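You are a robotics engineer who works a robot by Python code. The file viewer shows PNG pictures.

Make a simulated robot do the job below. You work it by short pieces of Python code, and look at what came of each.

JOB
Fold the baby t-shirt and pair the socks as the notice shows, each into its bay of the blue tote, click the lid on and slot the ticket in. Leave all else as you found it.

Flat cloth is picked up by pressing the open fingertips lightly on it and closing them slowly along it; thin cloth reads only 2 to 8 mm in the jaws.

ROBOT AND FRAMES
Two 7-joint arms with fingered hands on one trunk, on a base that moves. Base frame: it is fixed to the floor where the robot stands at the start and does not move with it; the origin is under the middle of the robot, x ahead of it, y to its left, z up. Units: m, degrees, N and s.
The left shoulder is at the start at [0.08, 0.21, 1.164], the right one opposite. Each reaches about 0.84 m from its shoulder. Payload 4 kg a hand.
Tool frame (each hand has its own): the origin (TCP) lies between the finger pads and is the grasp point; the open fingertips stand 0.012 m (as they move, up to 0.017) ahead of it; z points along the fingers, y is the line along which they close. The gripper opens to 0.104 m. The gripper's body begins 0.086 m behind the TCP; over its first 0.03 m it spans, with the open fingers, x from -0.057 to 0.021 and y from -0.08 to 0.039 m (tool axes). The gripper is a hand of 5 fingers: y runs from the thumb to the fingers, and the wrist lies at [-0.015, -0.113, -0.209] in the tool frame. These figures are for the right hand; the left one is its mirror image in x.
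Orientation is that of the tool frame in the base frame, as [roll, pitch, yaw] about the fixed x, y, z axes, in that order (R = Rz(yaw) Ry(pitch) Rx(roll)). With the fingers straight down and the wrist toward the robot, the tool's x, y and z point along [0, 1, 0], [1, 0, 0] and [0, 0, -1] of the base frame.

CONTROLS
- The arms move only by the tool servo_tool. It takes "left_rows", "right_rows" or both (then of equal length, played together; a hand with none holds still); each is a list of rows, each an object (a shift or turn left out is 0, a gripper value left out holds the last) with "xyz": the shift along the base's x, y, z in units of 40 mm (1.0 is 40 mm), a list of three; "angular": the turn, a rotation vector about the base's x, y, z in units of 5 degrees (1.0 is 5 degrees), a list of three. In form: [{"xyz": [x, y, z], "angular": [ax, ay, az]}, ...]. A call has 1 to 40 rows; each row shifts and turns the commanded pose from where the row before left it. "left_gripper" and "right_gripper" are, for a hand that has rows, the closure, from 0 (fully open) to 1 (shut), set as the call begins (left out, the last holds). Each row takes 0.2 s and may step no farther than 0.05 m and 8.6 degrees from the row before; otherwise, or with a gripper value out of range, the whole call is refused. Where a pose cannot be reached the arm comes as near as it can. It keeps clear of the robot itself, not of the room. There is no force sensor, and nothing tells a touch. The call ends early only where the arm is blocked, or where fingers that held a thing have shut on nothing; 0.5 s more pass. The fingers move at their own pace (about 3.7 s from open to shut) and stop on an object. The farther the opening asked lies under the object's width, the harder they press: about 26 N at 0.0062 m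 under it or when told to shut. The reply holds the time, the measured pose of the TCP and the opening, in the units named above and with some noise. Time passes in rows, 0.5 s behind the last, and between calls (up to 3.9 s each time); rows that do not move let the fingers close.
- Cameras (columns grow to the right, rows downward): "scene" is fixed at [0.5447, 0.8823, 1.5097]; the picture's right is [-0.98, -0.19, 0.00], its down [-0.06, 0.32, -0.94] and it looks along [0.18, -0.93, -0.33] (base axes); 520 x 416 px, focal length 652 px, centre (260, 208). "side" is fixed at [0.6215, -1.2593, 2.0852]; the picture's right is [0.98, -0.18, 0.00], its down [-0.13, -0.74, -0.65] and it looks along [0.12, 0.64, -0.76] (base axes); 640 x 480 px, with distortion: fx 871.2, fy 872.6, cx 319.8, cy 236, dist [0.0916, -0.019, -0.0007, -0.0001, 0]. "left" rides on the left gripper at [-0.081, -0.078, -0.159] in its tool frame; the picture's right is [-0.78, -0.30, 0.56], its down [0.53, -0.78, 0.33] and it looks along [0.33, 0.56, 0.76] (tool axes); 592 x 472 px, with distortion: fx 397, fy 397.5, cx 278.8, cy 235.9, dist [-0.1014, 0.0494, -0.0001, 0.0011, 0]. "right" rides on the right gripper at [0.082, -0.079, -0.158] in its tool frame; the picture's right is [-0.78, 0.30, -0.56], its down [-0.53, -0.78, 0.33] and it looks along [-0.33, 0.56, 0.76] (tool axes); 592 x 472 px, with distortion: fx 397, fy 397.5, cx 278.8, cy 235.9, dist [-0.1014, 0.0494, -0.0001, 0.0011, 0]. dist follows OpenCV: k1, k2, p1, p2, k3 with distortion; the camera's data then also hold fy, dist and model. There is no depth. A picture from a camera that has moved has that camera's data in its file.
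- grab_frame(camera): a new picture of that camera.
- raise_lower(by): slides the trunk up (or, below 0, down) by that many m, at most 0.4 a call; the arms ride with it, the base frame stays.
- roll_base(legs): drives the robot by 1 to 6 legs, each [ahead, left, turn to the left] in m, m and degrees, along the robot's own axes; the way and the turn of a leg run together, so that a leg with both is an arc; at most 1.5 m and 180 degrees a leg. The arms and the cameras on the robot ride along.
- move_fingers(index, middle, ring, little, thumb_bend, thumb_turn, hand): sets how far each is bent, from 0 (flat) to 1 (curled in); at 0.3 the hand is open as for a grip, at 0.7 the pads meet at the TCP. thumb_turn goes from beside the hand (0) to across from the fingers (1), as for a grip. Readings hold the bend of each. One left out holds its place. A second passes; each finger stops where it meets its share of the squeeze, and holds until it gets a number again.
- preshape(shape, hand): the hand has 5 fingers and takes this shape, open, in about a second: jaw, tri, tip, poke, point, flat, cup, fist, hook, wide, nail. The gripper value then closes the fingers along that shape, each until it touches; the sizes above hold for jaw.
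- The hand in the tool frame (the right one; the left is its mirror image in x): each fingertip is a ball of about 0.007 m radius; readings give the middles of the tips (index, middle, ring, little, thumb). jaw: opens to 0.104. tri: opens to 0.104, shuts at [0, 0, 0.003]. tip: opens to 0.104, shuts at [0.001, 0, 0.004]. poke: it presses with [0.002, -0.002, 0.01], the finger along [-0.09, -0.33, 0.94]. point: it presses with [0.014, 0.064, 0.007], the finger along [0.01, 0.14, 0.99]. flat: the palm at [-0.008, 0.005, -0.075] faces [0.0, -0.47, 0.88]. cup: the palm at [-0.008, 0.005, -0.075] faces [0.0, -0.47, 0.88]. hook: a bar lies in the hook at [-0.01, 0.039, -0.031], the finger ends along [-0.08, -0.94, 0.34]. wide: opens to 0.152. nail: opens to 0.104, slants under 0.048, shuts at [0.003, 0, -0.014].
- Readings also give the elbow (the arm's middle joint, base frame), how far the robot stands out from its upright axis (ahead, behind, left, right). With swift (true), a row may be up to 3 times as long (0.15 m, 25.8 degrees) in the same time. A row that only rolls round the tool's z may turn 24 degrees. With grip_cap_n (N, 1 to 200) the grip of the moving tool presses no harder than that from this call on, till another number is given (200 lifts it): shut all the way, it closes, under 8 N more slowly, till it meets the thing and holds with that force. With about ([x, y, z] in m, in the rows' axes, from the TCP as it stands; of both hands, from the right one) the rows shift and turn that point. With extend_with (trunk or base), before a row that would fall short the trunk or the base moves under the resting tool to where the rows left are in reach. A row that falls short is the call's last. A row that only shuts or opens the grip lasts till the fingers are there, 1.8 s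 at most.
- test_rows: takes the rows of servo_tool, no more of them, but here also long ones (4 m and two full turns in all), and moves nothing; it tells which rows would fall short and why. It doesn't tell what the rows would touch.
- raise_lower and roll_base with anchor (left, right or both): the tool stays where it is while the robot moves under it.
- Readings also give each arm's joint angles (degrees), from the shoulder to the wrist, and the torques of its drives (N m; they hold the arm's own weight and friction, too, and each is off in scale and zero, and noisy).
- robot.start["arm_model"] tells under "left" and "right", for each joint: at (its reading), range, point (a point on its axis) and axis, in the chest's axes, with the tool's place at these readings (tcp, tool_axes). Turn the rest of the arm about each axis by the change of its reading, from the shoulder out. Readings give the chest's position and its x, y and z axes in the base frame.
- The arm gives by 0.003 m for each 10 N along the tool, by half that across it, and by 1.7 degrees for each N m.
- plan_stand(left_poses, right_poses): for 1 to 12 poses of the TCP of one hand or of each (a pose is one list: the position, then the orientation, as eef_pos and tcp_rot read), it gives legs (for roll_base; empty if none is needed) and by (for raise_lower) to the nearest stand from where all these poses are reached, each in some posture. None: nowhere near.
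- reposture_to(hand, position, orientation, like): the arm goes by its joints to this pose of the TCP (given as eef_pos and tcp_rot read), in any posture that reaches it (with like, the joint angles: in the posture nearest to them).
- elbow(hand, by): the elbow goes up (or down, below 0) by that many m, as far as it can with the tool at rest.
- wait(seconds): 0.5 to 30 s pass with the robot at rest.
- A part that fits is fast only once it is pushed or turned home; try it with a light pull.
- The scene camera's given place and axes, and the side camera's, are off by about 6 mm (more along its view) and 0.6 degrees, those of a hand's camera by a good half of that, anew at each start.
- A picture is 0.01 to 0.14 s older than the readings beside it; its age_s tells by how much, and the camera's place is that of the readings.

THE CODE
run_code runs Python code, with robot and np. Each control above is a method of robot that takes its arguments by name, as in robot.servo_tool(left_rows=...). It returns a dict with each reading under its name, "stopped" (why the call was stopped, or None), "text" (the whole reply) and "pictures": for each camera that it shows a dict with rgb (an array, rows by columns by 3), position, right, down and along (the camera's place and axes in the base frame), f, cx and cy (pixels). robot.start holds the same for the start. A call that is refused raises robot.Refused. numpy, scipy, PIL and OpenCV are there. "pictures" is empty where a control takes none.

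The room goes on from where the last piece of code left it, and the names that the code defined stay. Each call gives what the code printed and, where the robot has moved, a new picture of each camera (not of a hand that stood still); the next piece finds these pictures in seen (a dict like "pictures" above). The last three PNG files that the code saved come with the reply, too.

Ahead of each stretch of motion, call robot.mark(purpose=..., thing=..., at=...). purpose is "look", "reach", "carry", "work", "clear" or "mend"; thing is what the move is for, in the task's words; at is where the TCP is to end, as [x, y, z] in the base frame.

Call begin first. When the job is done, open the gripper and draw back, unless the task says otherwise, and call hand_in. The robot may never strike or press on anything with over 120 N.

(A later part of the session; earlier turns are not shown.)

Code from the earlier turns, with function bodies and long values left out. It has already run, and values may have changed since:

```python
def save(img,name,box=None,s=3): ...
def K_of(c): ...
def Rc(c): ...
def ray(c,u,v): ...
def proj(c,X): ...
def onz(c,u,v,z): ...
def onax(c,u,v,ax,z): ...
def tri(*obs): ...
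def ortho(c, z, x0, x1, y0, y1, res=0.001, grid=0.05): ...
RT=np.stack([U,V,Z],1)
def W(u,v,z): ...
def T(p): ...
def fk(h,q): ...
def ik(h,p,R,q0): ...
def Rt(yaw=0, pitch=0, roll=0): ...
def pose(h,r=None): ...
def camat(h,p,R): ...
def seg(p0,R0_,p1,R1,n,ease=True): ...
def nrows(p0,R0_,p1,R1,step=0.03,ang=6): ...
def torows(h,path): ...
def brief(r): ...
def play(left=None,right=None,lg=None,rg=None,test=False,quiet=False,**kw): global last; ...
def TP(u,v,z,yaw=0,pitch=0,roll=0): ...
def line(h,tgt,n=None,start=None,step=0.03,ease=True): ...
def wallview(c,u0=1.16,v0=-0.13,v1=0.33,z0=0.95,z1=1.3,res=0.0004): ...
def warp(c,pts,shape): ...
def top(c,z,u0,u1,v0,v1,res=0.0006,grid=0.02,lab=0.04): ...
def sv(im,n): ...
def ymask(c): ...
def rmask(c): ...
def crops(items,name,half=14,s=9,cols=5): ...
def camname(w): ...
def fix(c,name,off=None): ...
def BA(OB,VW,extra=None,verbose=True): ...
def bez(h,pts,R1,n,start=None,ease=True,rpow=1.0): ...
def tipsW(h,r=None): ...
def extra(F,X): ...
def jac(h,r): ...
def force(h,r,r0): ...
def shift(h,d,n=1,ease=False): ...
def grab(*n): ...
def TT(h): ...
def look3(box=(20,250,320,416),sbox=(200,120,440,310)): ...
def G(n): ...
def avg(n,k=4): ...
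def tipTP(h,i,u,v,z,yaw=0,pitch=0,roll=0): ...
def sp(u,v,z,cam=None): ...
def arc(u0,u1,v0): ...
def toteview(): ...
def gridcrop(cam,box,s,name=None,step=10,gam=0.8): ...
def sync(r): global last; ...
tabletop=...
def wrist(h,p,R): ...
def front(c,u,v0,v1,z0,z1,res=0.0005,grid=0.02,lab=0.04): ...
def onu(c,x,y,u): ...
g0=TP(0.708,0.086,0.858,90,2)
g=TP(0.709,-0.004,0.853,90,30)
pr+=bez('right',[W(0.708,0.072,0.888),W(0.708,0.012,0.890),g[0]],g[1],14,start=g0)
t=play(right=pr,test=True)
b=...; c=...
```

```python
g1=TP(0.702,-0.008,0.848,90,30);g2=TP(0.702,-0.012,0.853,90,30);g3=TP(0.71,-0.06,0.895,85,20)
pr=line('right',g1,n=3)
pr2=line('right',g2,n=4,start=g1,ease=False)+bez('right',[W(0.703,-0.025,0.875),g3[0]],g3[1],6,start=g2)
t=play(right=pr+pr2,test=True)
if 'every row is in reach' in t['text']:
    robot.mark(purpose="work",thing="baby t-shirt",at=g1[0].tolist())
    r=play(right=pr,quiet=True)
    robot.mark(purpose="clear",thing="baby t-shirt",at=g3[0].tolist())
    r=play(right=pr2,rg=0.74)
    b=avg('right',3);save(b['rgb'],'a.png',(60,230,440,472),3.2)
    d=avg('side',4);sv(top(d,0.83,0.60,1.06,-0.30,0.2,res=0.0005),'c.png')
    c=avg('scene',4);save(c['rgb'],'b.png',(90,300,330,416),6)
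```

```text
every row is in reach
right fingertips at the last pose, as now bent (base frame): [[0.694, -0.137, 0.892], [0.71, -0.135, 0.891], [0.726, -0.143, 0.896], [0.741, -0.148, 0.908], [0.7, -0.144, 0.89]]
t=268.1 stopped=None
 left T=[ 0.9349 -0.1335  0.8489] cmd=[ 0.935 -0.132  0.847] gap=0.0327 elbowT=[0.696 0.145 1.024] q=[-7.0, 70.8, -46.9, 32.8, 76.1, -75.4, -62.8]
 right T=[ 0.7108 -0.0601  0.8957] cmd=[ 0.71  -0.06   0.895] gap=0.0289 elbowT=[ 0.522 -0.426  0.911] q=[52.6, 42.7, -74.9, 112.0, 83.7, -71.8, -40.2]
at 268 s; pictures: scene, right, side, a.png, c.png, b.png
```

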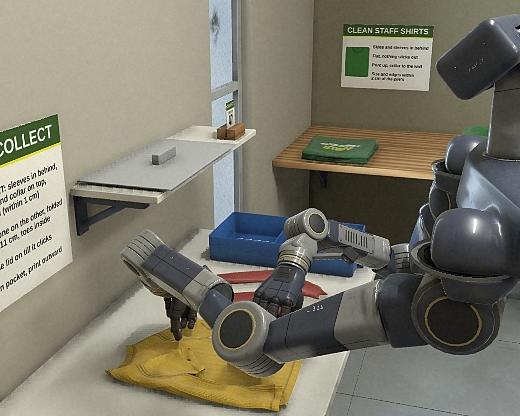

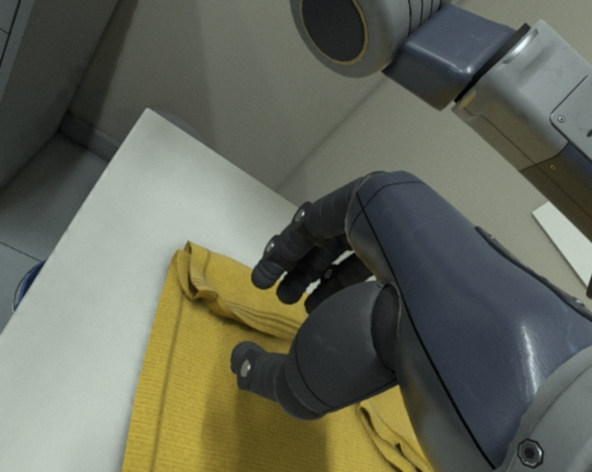

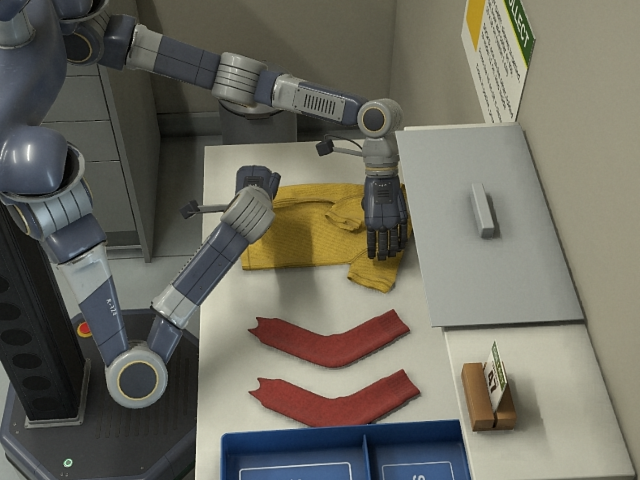

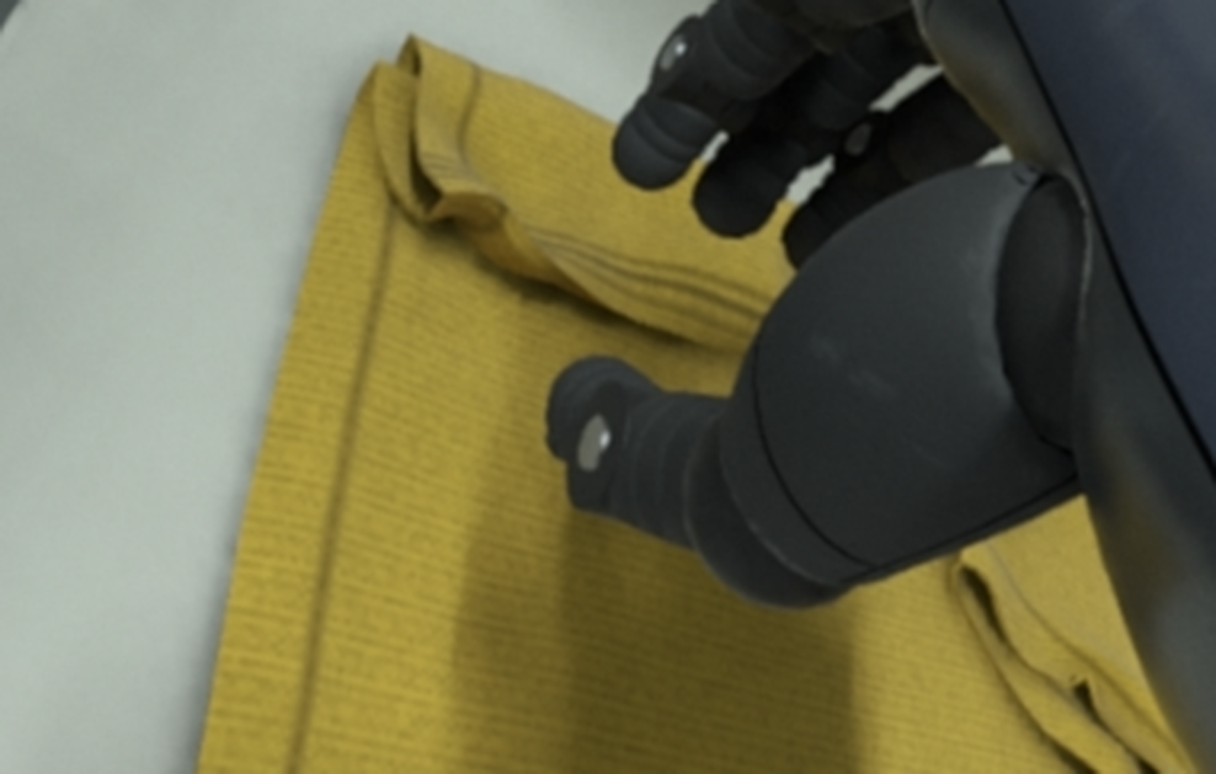

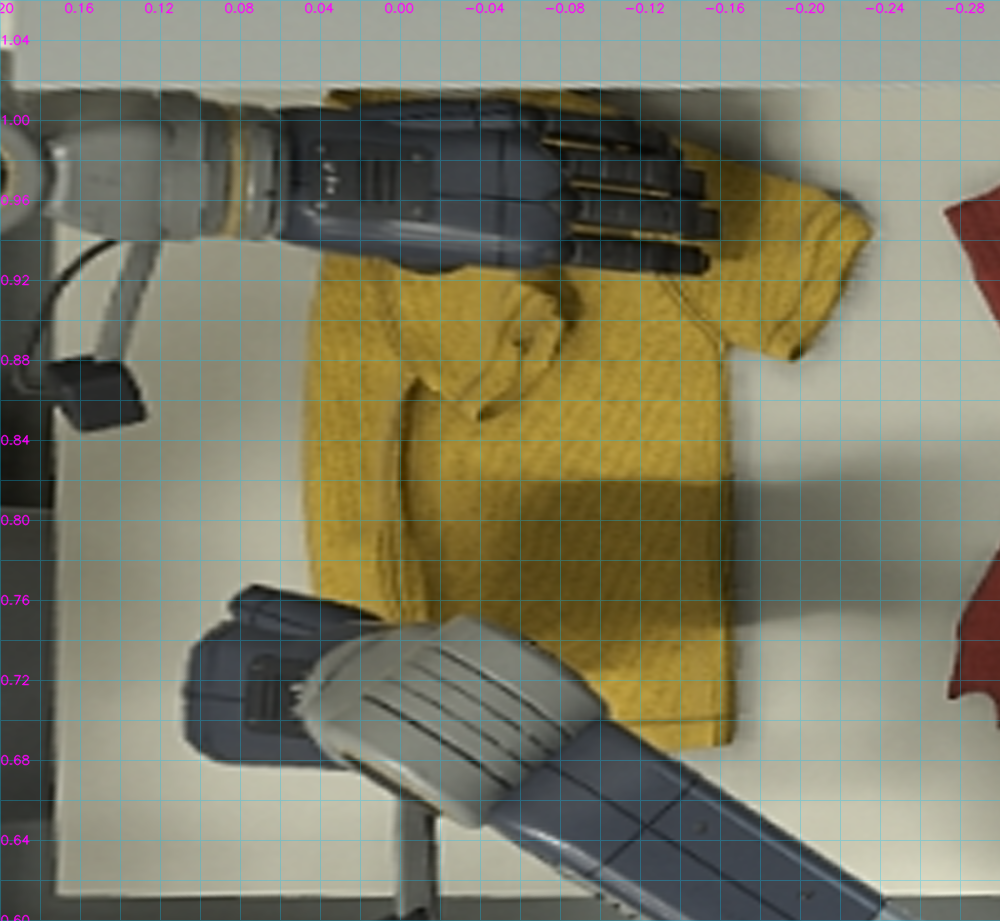

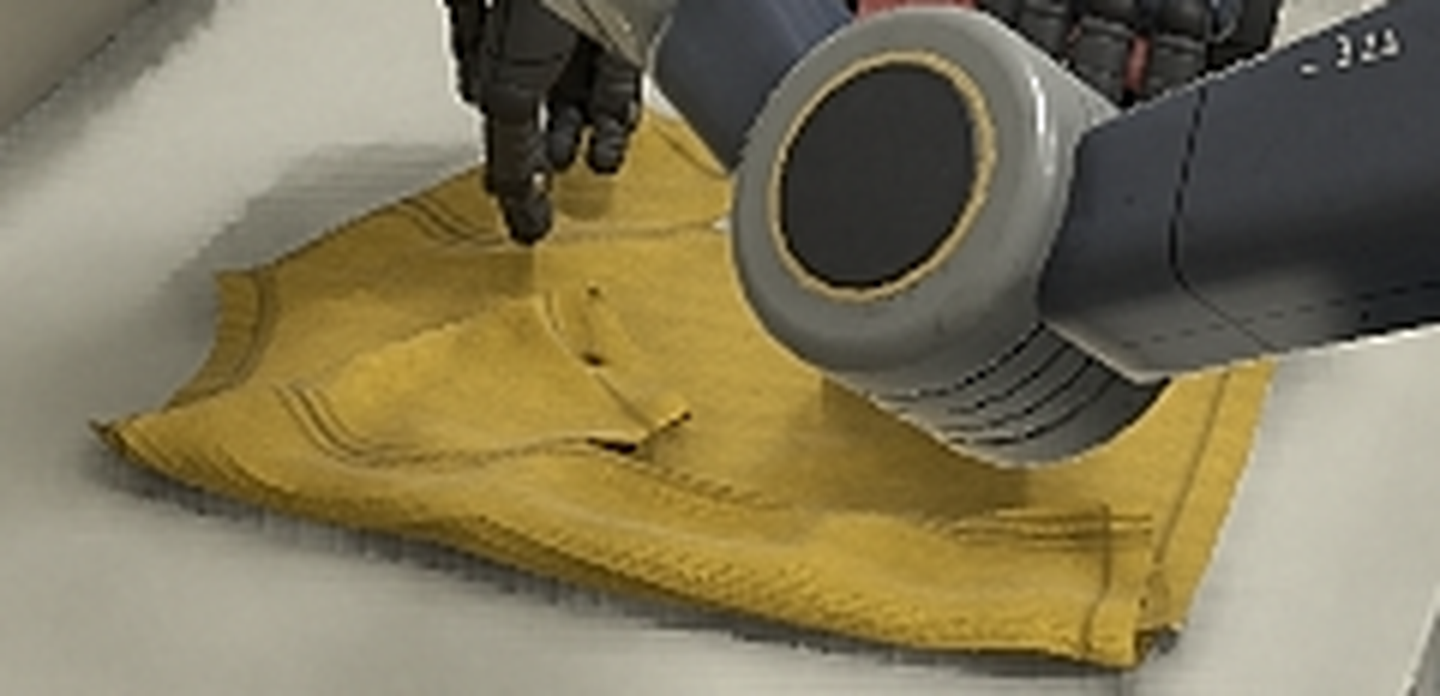

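```python
def shelfclear(h,path):
    o=[]
    for p,R in path:
        w=wrist(h,p,R);lo=np.array([0.953,-0.76,1.11]);hi=np.array([1.16,-0.124,1.14])
        o.append(np.linalg.norm(w-np.clip(w,lo,hi)))
    return round(min(o),3)
print(wrist('right',*TP(0.925,-0.205,0.83,70,0,5)),wrist('right',*TP(0.925,-0.205,0.83,70,0,-5)))
gr=TP(0.926,-0.204,0.858,64,1);gl=TP(0.705,-0.152,0.858,-90,1)
pr=bez('right',[W(0.72,-0.20,0.905),W(0.82,-0.27,0.90),W(0.915,-0.22,0.875),gr[0]],gr[1],18)
pl=bez('left',[W(0.935,-0.125,0.90),W(0.91,-0.02,0.915),W(0.72,-0.03,0.905),W(0.705,-0.14,0.885),gl[0]],gl[1],18)
print(shelfclear('right',pr),shelfclear('left',pl),[(T(x[0])-T(y[0])).round(2).tolist() for x,y in zip(pl,pr)])
t=play(left=pl,right=pr,test=True)
```

```text
[ 0.9175 -0.3225  1.0369] [ 0.8833 -0.3101  1.0395]
0.079 0.117 [[0.22, -0.05, -0.04], [0.22, -0.03, -0.03], [0.21, 0.0, -0.03], [0.19, 0.03, -0.02], [0.17, 0.07, -0.01], [0.14, 0.1, -0.0], [0.1, 0.13, 0.0], [0.05, 0.15, 0.01], [-0.0, 0.16, 0.01], [-0.05, 0.16, 0.01], [-0.1, 0.15, 0.01], [-0.14, 0.13, 0.01], [-0.17, 0.11, 0.01], [-0.19, 0.1, 0.01], [-0.21, 0.08, 0.01], [-0.21, 0.07, 0.0], [-0.22, 0.06, 0.0], [-0.22, 0.05, 0.0]]
every row is in reach
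left fingertips at the last pose, as now bent (base frame): [[0.675, -0.252, 0.856], [0.692, -0.253, 0.856], [0.709, -0.255, 0.859], [0.722, -0.259, 0.872], [0.686, -0.205, 0.856]]
right fingertips at the last pose, as now bent (base frame): [[0.905, -0.283, 0.855], [0.919, -0.293, 0.856], [0.933, -0.301, 0.859], [0.947, -0.308, 0.871], [0.887, -0.323, 0.855]]
at 268 s; pictures: scene, side
```

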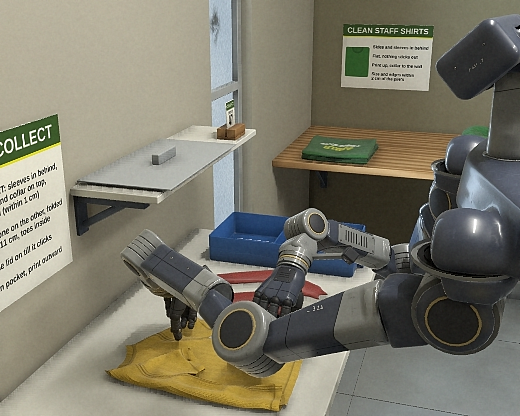

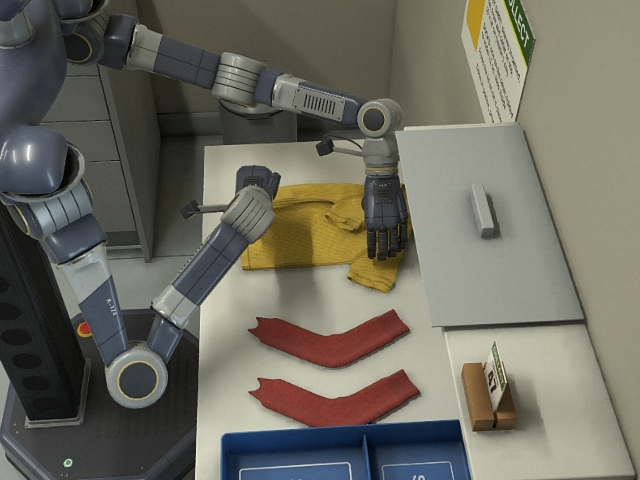

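```python
robot.mark(purpose="reach",thing="baby t-shirt",at=gr[0].tolist())
r=play(left=pl,right=pr,lg=0.76,rg=0.72)
a,b,d=tabletop(0.828)
print(T(tipsW('left')).round(3),T(tipsW('right')).round(3))
```

```text
t=272.6 stopped=None
 left T=[ 0.7043 -0.1528  0.8596] cmd=[ 0.705 -0.152  0.858] gap=0.0243 elbowT=[0.624 0.211 0.922] q=[8.1, 46.5, -60.4, 97.6, 59.1, -81.1, -21.5]
 right T=[ 0.9273 -0.2036  0.8589] cmd=[ 0.926 -0.204  0.858] gap=0.0305 elbowT=[ 0.619 -0.434  1.002] q=[37.6, 65.2, -65.4, 66.8, 83.7, -72.7, -45.4]
[[ 0.698 -0.174  0.856]
 [ 0.716 -0.172  0.856]
 [ 0.731 -0.172  0.859]
 [ 0.747 -0.175  0.872]
 [ 0.705 -0.133  0.856]] [[ 0.931 -0.182  0.855]
 [ 0.947 -0.188  0.856]
 [ 0.961 -0.195  0.859]
 [ 0.976 -0.201  0.872]
 [ 0.917 -0.225  0.855]]
at 273 s; pictures: scene, right, left, side, c.png, a.png, b.png
```

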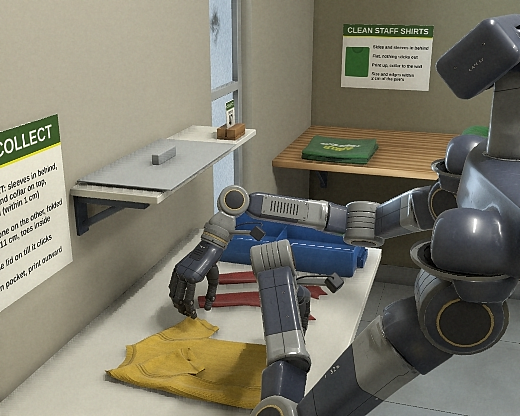

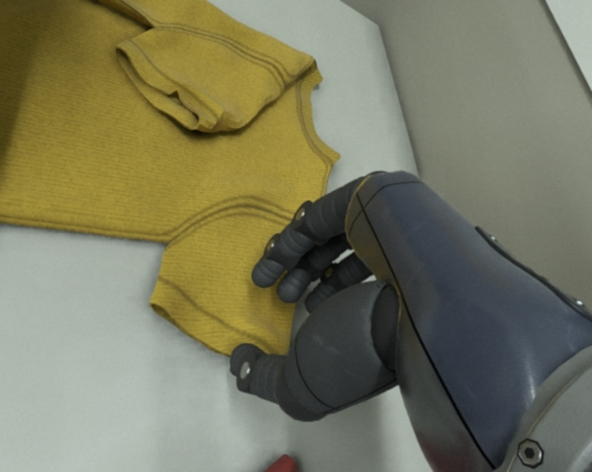

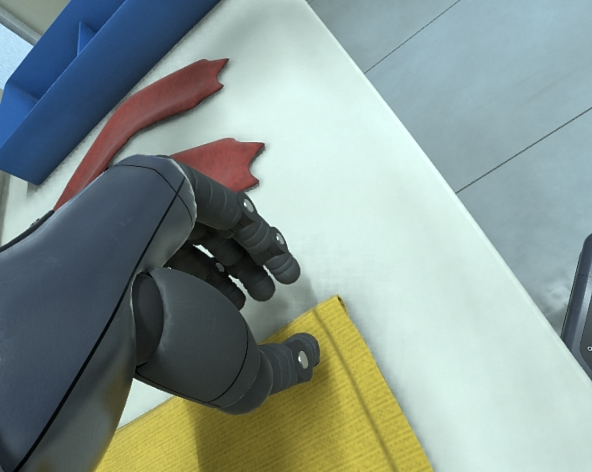

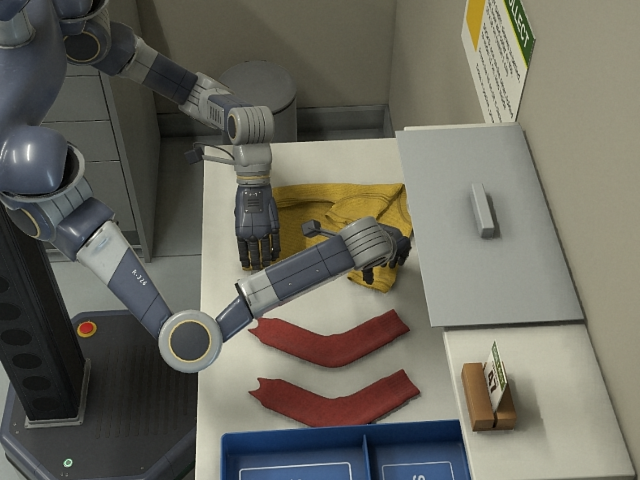

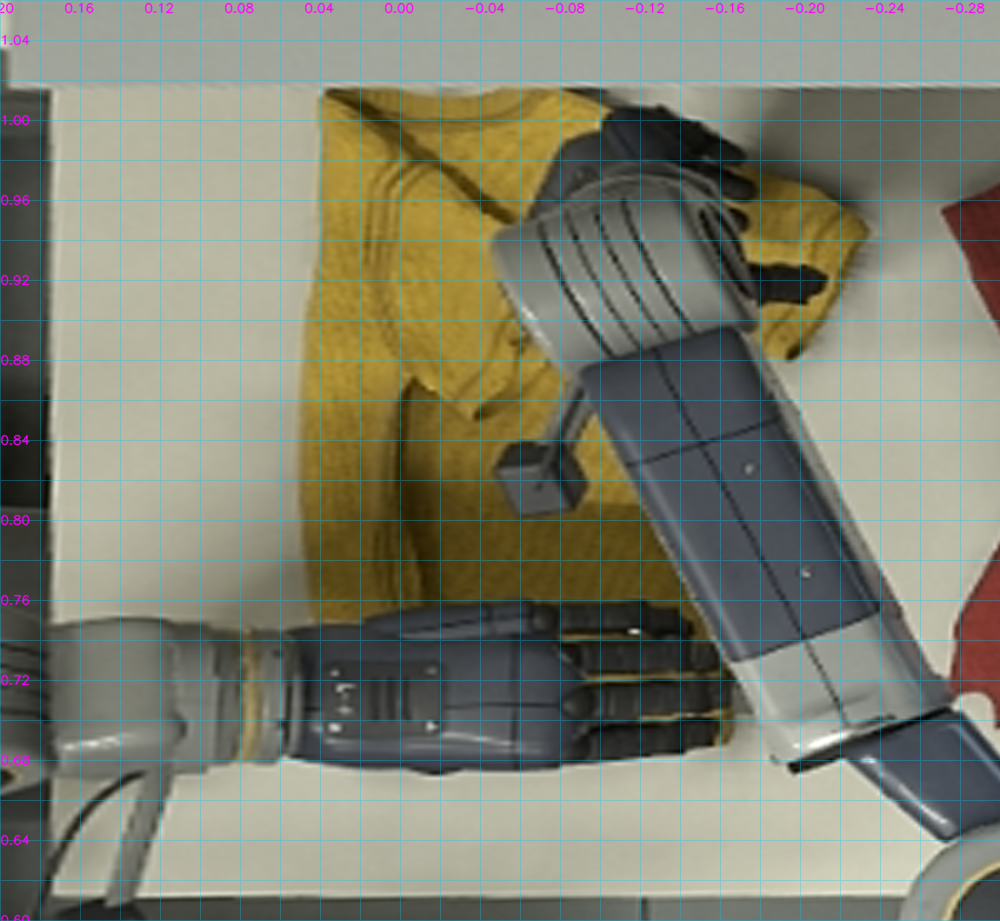

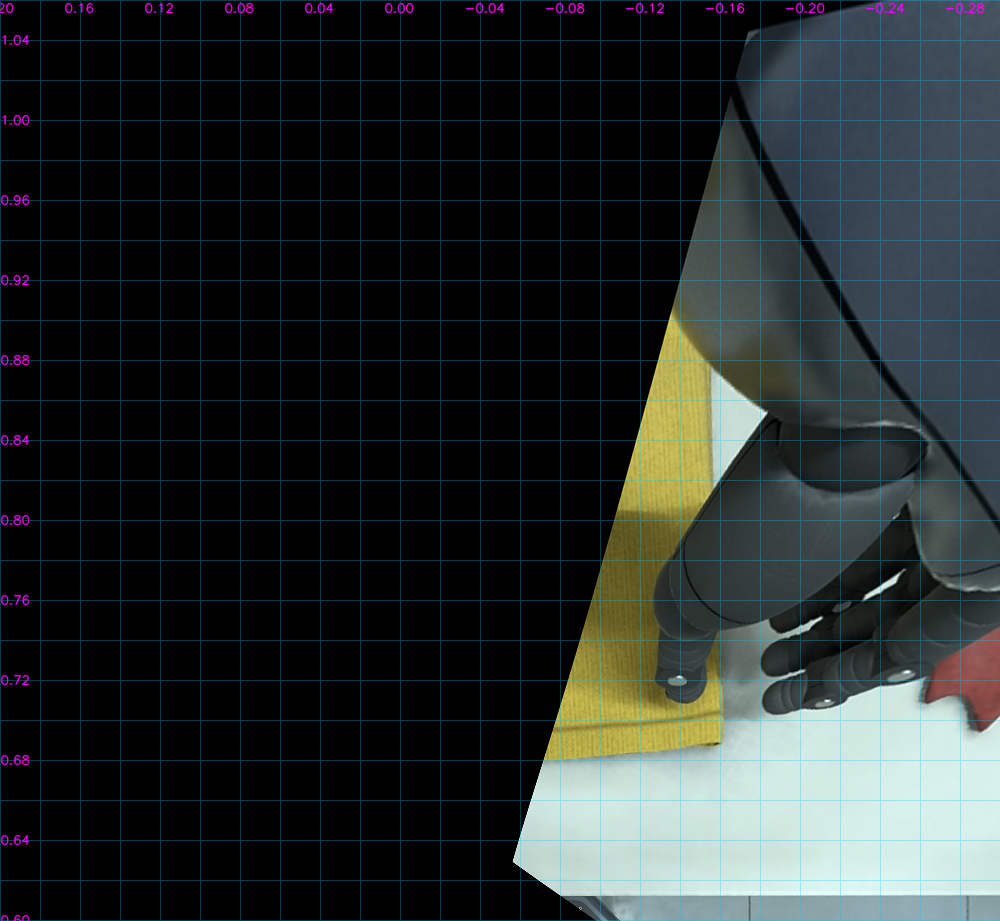

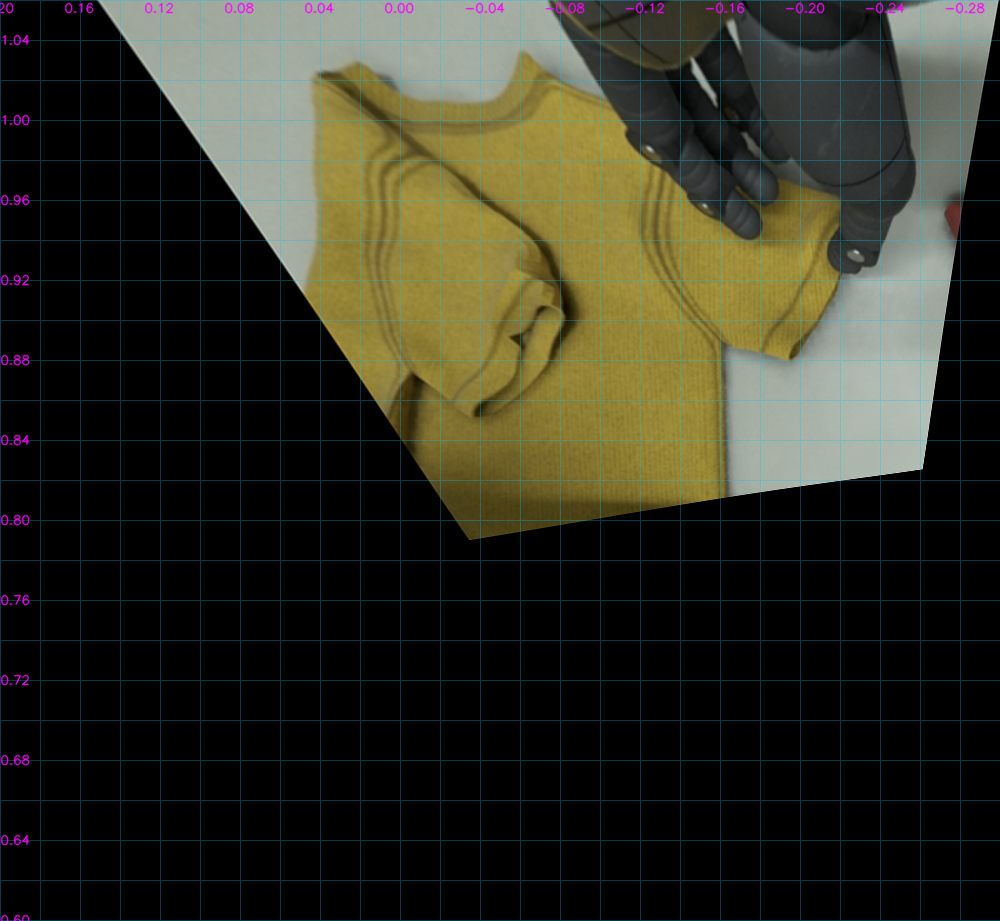

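```python
gl=TP(0.705,-0.072,0.852,-90,30);gr=TP(0.928,-0.026,0.860,82,-18,-6)
l0=TP(0.707,-0.144,0.830,-90,1);r0=TP(0.933,-0.200,0.830,64,1)
pr=bez('right',[W(0.933,-0.188,0.885),W(0.932,-0.115,0.945),W(0.929,-0.04,0.905),gr[0]],gr[1],18,start=r0)
pl=bez('left',[W(0.707,-0.146,0.868),W(0.706,-0.11,0.89),W(0.705,-0.078,0.875),gl[0]],gl[1],18,start=l0)
print(shelfclear('right',pr),[round(float(np.hypot(*(T(p)[1:]-[-0.10,0.826]))),3) for p,R in pr],[round(float(np.hypot(*(T(p)[1:]-[-0.10,0.826]))),3) for p,R in pl])
dl=line('left',TP(0.707,-0.150,0.830,-90,1),n=5);dr=line('right',TP(0.930,-0.206,0.830,64,1),n=5)
t=play(left=dl+[l0]+pl,right=dr+[r0]+pr,test=True)
if 'every row is in reach' in t['text'] and shelfclear('right',pr)>0.062:
    robot.mark(purpose="reach",thing="baby t-shirt",at=r0[0].tolist())
    r=play(left=dl,right=dr)
    r=play(left=line('left',l0,n=3,ease=False)+[l0]*4,right=line('right',r0,n=3,ease=False)+[r0]*4,lg=1,rg=1)
    robot.mark(purpose="work",thing="baby t-shirt",at=gr[0].tolist())
    r=play(left=pl,right=pr)
    a,b,d=tabletop(0.83)
```

```text
0.043 [0.099, 0.097, 0.094, 0.092, 0.089, 0.087, 0.085, 0.083, 0.083, 0.083, 0.083, 0.083, 0.083, 0.083, 0.083, 0.083, 0.082, 0.081] [0.045, 0.046, 0.047, 0.048, 0.049, 0.049, 0.05, 0.05, 0.05, 0.049, 0.048, 0.047, 0.046, 0.044, 0.043, 0.041, 0.04, 0.038]
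every row is in reach
left fingertips at the last pose, as now bent (base frame): [[0.684, -0.168, 0.86], [0.701, -0.169, 0.859], [0.717, -0.171, 0.862], [0.733, -0.167, 0.875], [0.694, -0.134, 0.841]]
right fingertips at the last pose, as now bent (base frame): [[0.921, -0.107, 0.85], [0.937, -0.111, 0.853], [0.952, -0.114, 0.857], [0.968, -0.112, 0.869], [0.915, -0.15, 0.865]]
at 273 s; pictures: scene, side
```

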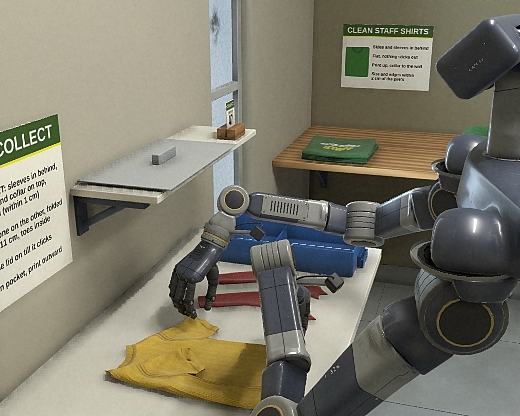

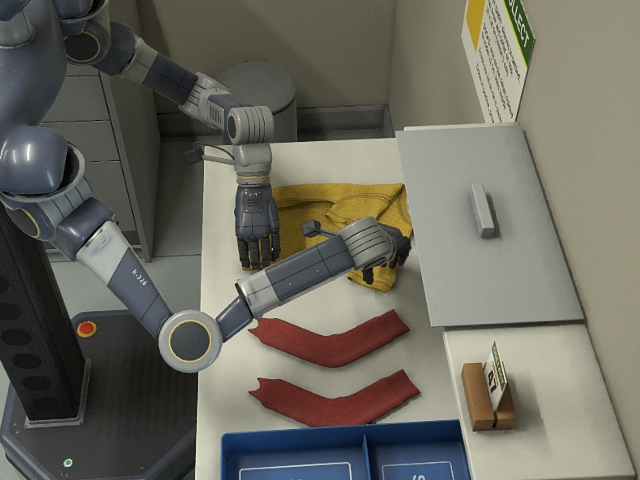

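```python
from scipy.interpolate import PchipInterpolator
def withrot(path,keys):
    s=np.array([k[0] for k in keys]);A=np.array([k[1:] for k in keys],float);f=PchipInterpolator(s,A)
    return [(p,RT@Rt(*f((i+1)/len(path)))) for i,(p,R) in enumerate(path)]
pr=withrot(pr,[(0,64,1,0),(0.3,66,-3,-11),(0.65,73,-12,-15),(1,80,-20,-12)])
print(shelfclear('right',pr),[wrist('right',*x).round(2).tolist() for x in pr[::3]])
def campos(h,p,R): return T(p+R@np.array([-0.081 if h=='left' else 0.082,-0.078,-0.159]))
print([(campos('right',*y)-T(x[0]+x[1]@np.array([0.03,0.02,-0.09]))).round(2).tolist() for x,y in zip(pl[::3],pr[::3])])
t=play(left=dl+[l0]+pl,right=dr+[r0]+pr,test=True)
if 'every row is in reach' in t['text'] and shelfclear('right',pr)>0.07:
    robot.mark(purpose="reach",thing="baby t-shirt",at=r0[0].tolist())
    r=play(left=dl,right=dr)
    r=play(left=line('left',l0,n=3,ease=False)+[l0]*4,right=line('right',r0,n=3,ease=False)+[r0]*4,lg=1,rg=1)
    robot.mark(purpose="work",thing="baby t-shirt",at=gr[0].tolist())
    r=play(left=pl,right=pr)
    a,b,d=tabletop(0.83)
```

```text
0.085 [[0.89, -0.3, 1.05], [0.87, -0.27, 1.08], [0.87, -0.22, 1.11], [0.87, -0.16, 1.13], [0.87, -0.1, 1.12], [0.88, -0.07, 1.1]]
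[[0.08, -0.07, 0.07], [0.07, -0.05, 0.07], [0.06, -0.03, 0.08], [0.06, -0.01, 0.08], [0.06, 0.01, 0.08], [0.07, 0.02, 0.08]]
every row is in reach
left fingertips at the last pose, as now bent (base frame): [[0.684, -0.168, 0.86], [0.701, -0.169, 0.859], [0.717, -0.171, 0.862], [0.733, -0.167, 0.875], [0.694, -0.134, 0.841]]
right fingertips at the last pose, as now bent (base frame): [[0.923, -0.108, 0.849], [0.938, -0.112, 0.853], [0.953, -0.116, 0.859], [0.968, -0.114, 0.873], [0.913, -0.149, 0.866]]
t=274.0 stopped=None
 left T=[ 0.7064 -0.1504  0.8335] cmd=[ 0.707 -0.15   0.83 ] gap=0.0246 elbowT=[0.61  0.215 0.91 ] q=[9.6, 43.1, -62.1, 95.9, 57.2, -78.5, -24.8]
 right T=[ 0.9309 -0.2049  0.8323] cmd=[ 0.93  -0.206  0.83 ] gap=0.0305 elbowT=[ 0.616 -0.43   0.993] q=[37.1, 63.3, -66.9, 64.0, 83.7, -70.0, -48.6]
t=275.9 stopped=None
 left T=[ 0.7062 -0.1441  0.8338] cmd=[ 0.707 -0.144  0.83 ] gap=0.0 elbowT=[0.607 0.218 0.908] q=[10.8, 42.6, -62.2, 96.7, 57.3, -79.1, -25.5]
 right T=[ 0.9343 -0.1982  0.8337] cmd=[ 0.933 -0.2    0.83 ] gap=0.0 elbowT=[ 0.62  -0.426  0.995] q=[36.0, 63.6, -66.6, 63.3, 83.6, -69.6, -48.2]
t=280.9 stopped=None
 left T=[ 0.7041 -0.0726  0.8535] cmd=[ 0.705 -0.072  0.852] gap=0.0 elbowT=[0.466 0.23  0.845] q=[41.5, 17.4, -56.9, 103.9, 76.3, -81.4, -60.7]
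 right T=[ 0.9296 -0.0256  0.8613] cmd=[ 0.928 -0.026  0.86 ] gap=0.0 elbowT=[ 0.707 -0.294  1.065] q=[3.6, 77.5, -75.1, 55.6, 69.8, -73.9, -32.4]
at 281 s; pictures: scene, right, left, side, c.png, a.png, b.png
```

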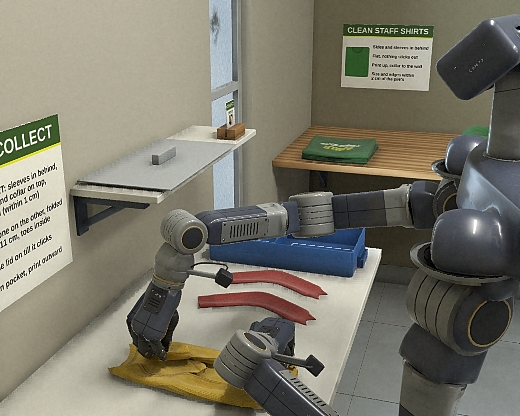

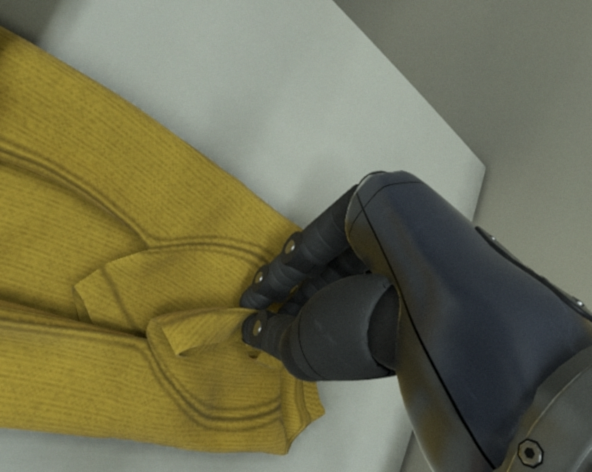

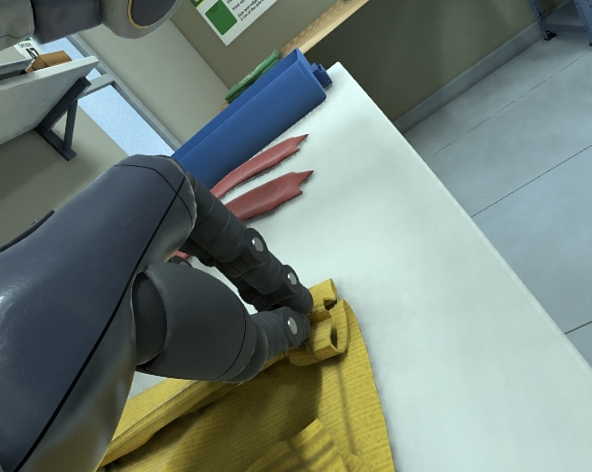

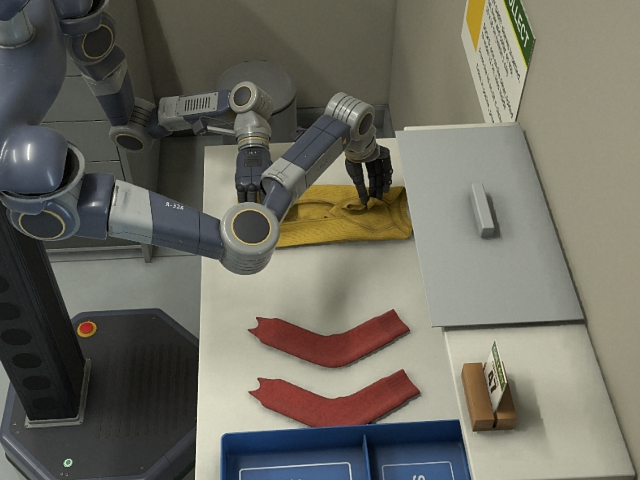

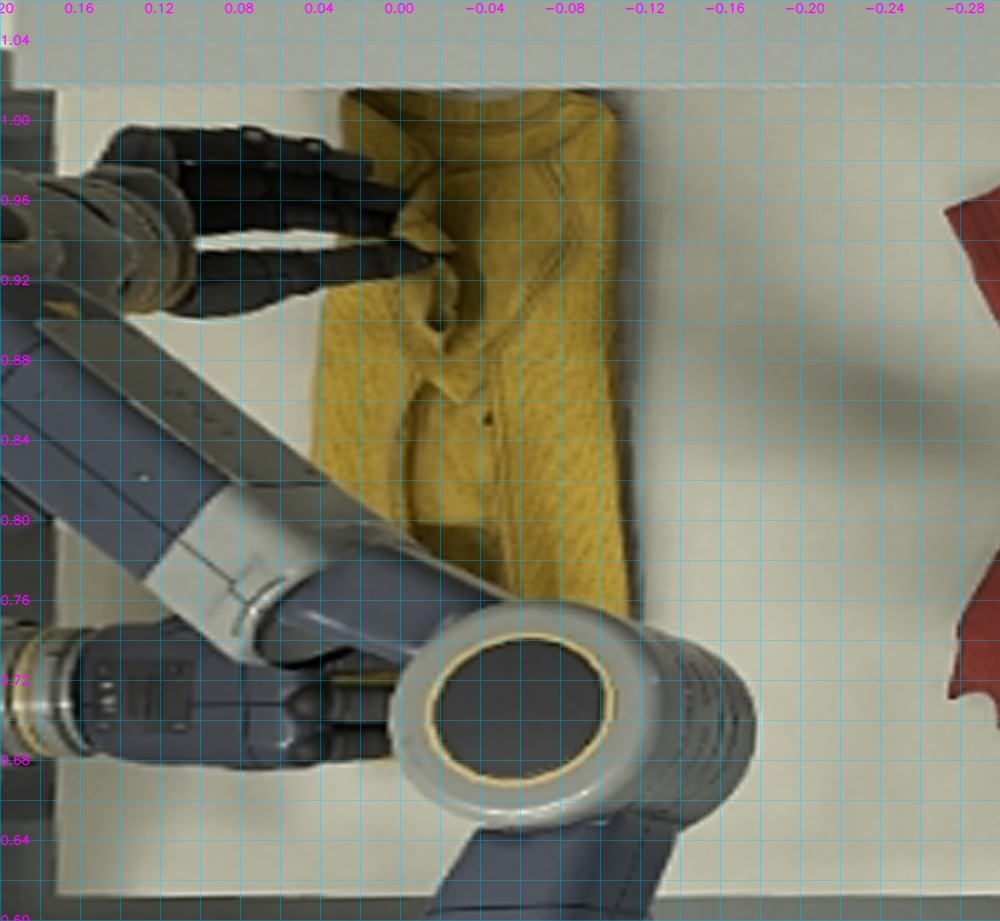

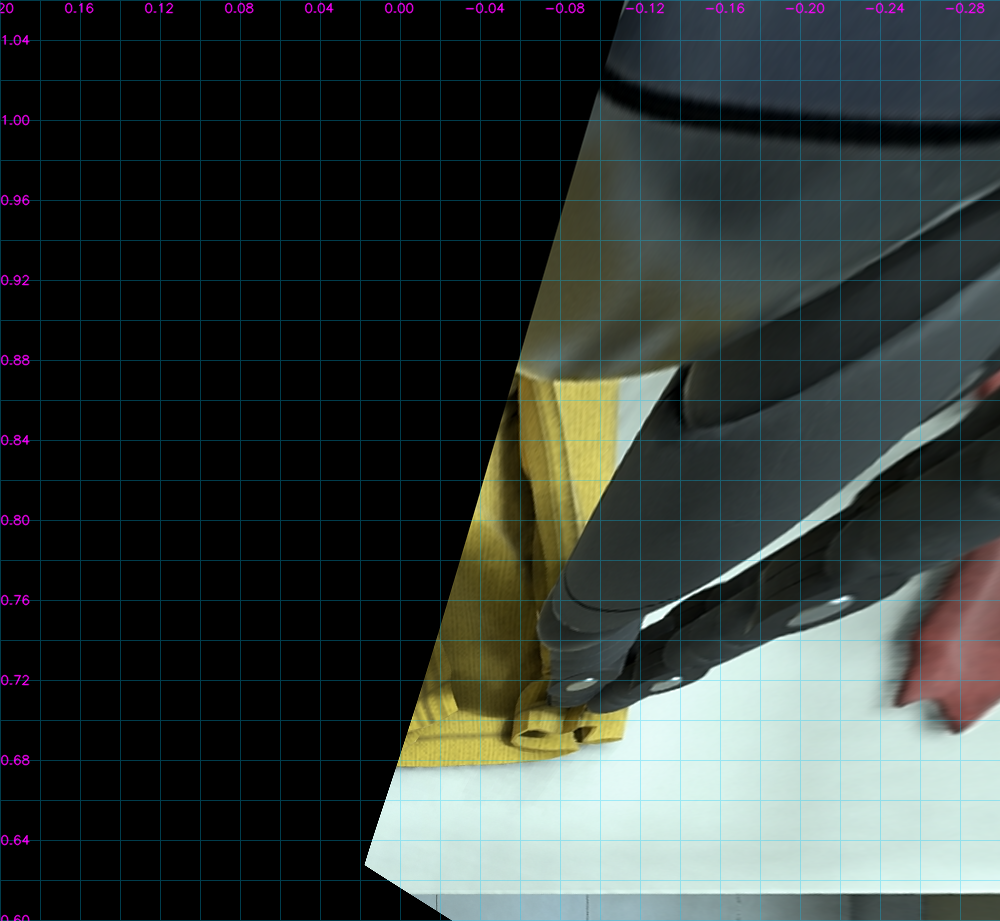

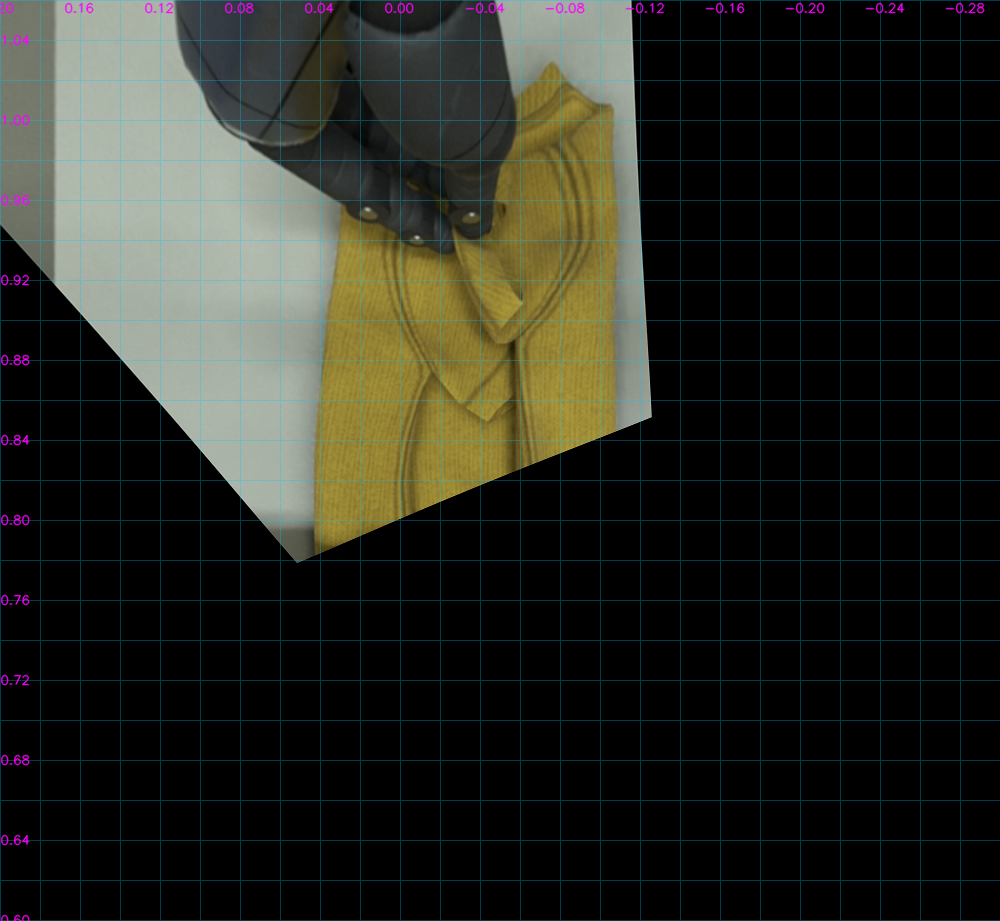

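```python
l1=TP(0.700,-0.065,0.848,-90,30);l2=TP(0.700,-0.061,0.853,-90,30);l3=TP(0.695,0.0,0.90,-75,15)
r1=TP(0.924,-0.020,0.860,84,-12,-8);r2=TP(0.922,-0.004,0.861,86,0,-4);r3=TP(0.918,0.030,0.861,88,8,-3)
pl=line('left',l1,n=3);pr=line('right',r1,n=3,ease=False)
pl2=line('left',l2,n=4,start=l1,ease=False)+bez('left',[W(0.70,-0.05,0.878),l3[0]],l3[1],7,start=l2)
pr2=line('right',r2,n=5,start=r1,ease=False)+line('right',r3,n=6,start=r2,ease=False)
print(shelfclear('right',pr+pr2),[(campos('right',*y)-T(x[0]+x[1]@np.array([0.03,0.02,-0.09]))).round(2).tolist() for x,y in zip(pl2[::3],pr2[::3])])
t=play(left=pl+pl2,right=pr+pr2,test=True)
if 'every row is in reach' in t['text'] and shelfclear('right',pr+pr2)>0.062:
    robot.mark(purpose="work",thing="baby t-shirt",at=r3[0].tolist())
    r=play(left=pl,right=pr,quiet=True)
    r=play(left=pl2,right=pr2,lg=0.74,rg=0.70)
    a,b,d=tabletop(0.83)
```

```text
0.056 [[0.09, -0.02, 0.08], [0.09, -0.04, 0.07], [0.1, -0.05, 0.05], [0.1, -0.07, 0.02]]
every row is in reach
left fingertips at the last pose, as now bent (base frame): [[0.685, -0.081, 0.898], [0.699, -0.079, 0.897], [0.718, -0.073, 0.9], [0.732, -0.069, 0.913], [0.69, -0.07, 0.895]]
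right fingertips at the last pose, as now bent (base frame): [[0.912, -0.065, 0.857], [0.931, -0.071, 0.859], [0.945, -0.076, 0.863], [0.959, -0.077, 0.876], [0.917, -0.077, 0.858]]
at 281 s; pictures: scene, side
```

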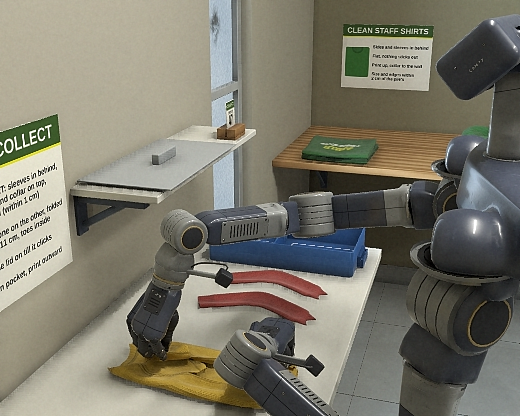

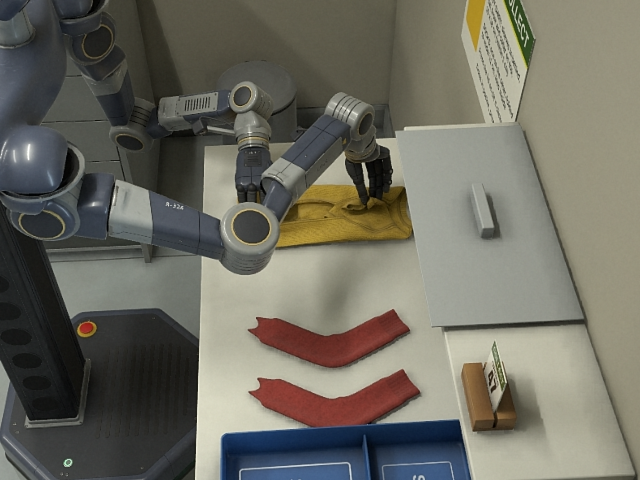

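```python
r1=TP(0.924,-0.020,0.860,80,-13,-11);r2=TP(0.922,-0.004,0.861,80,-2,-9);r3=TP(0.918,0.030,0.861,80,6,-8)
pr=line('right',r1,n=3,ease=False)
pr2=line('right',r2,n=5,start=r1,ease=False)+line('right',r3,n=6,start=r2,ease=False)
l3=TP(0.68,0.02,0.90,-75,15)
pl2=line('left',l2,n=4,start=l1,ease=False)+bez('left',[W(0.698,-0.05,0.878),l3[0]],l3[1],7,start=l2)
print(shelfclear('right',pr+pr2),[(campos('right',*y)-T(x[0]+x[1]@np.array([0.03,0.02,-0.09]))).round(2).tolist() for x,y in zip(pl2[::3],pr2[::3])])
t=play(left=pl+pl2,right=pr+pr2,test=True)
if 'every row is in reach' in t['text'] and shelfclear('right',pr+pr2)>0.068:
    robot.mark(purpose="work",thing="baby t-shirt",at=r3[0].tolist())
    r=play(left=pl,right=pr,quiet=True)
    r=play(left=pl2,right=pr2,lg=0.74,rg=0.70)
    a,b,d=tabletop(0.83)
```

```text
0.079 [[0.08, -0.01, 0.08], [0.07, -0.02, 0.07], [0.08, -0.03, 0.04], [0.09, -0.07, 0.01]]
every row is in reach
left fingertips at the last pose, as now bent (base frame): [[0.672, -0.06, 0.898], [0.686, -0.058, 0.897], [0.705, -0.052, 0.9], [0.72, -0.047, 0.913], [0.677, -0.049, 0.895]]
right fingertips at the last pose, as now bent (base frame): [[0.914, -0.064, 0.857], [0.931, -0.073, 0.86], [0.944, -0.08, 0.866], [0.957, -0.082, 0.88], [0.916, -0.077, 0.858]]
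t=284.8 stopped=None
 left T=[0.6793 0.0195 0.9008] cmd=[0.68 0.02 0.9 ] gap=0.027 elbowT=[0.46  0.248 0.849] q=[52.7, 20.2, -54.5, 125.4, 65.8, -97.8, -37.3]
 right T=[0.9199 0.0299 0.8622] cmd=[0.918 0.03  0.861] gap=0.0335 elbowT=[ 0.681 -0.32   1.008] q=[9.6, 66.5, -65.8, 61.4, 79.2, -59.5, -43.3]
at 285 s; pictures: scene, right, left, side, c.png, a.png, b.png
```

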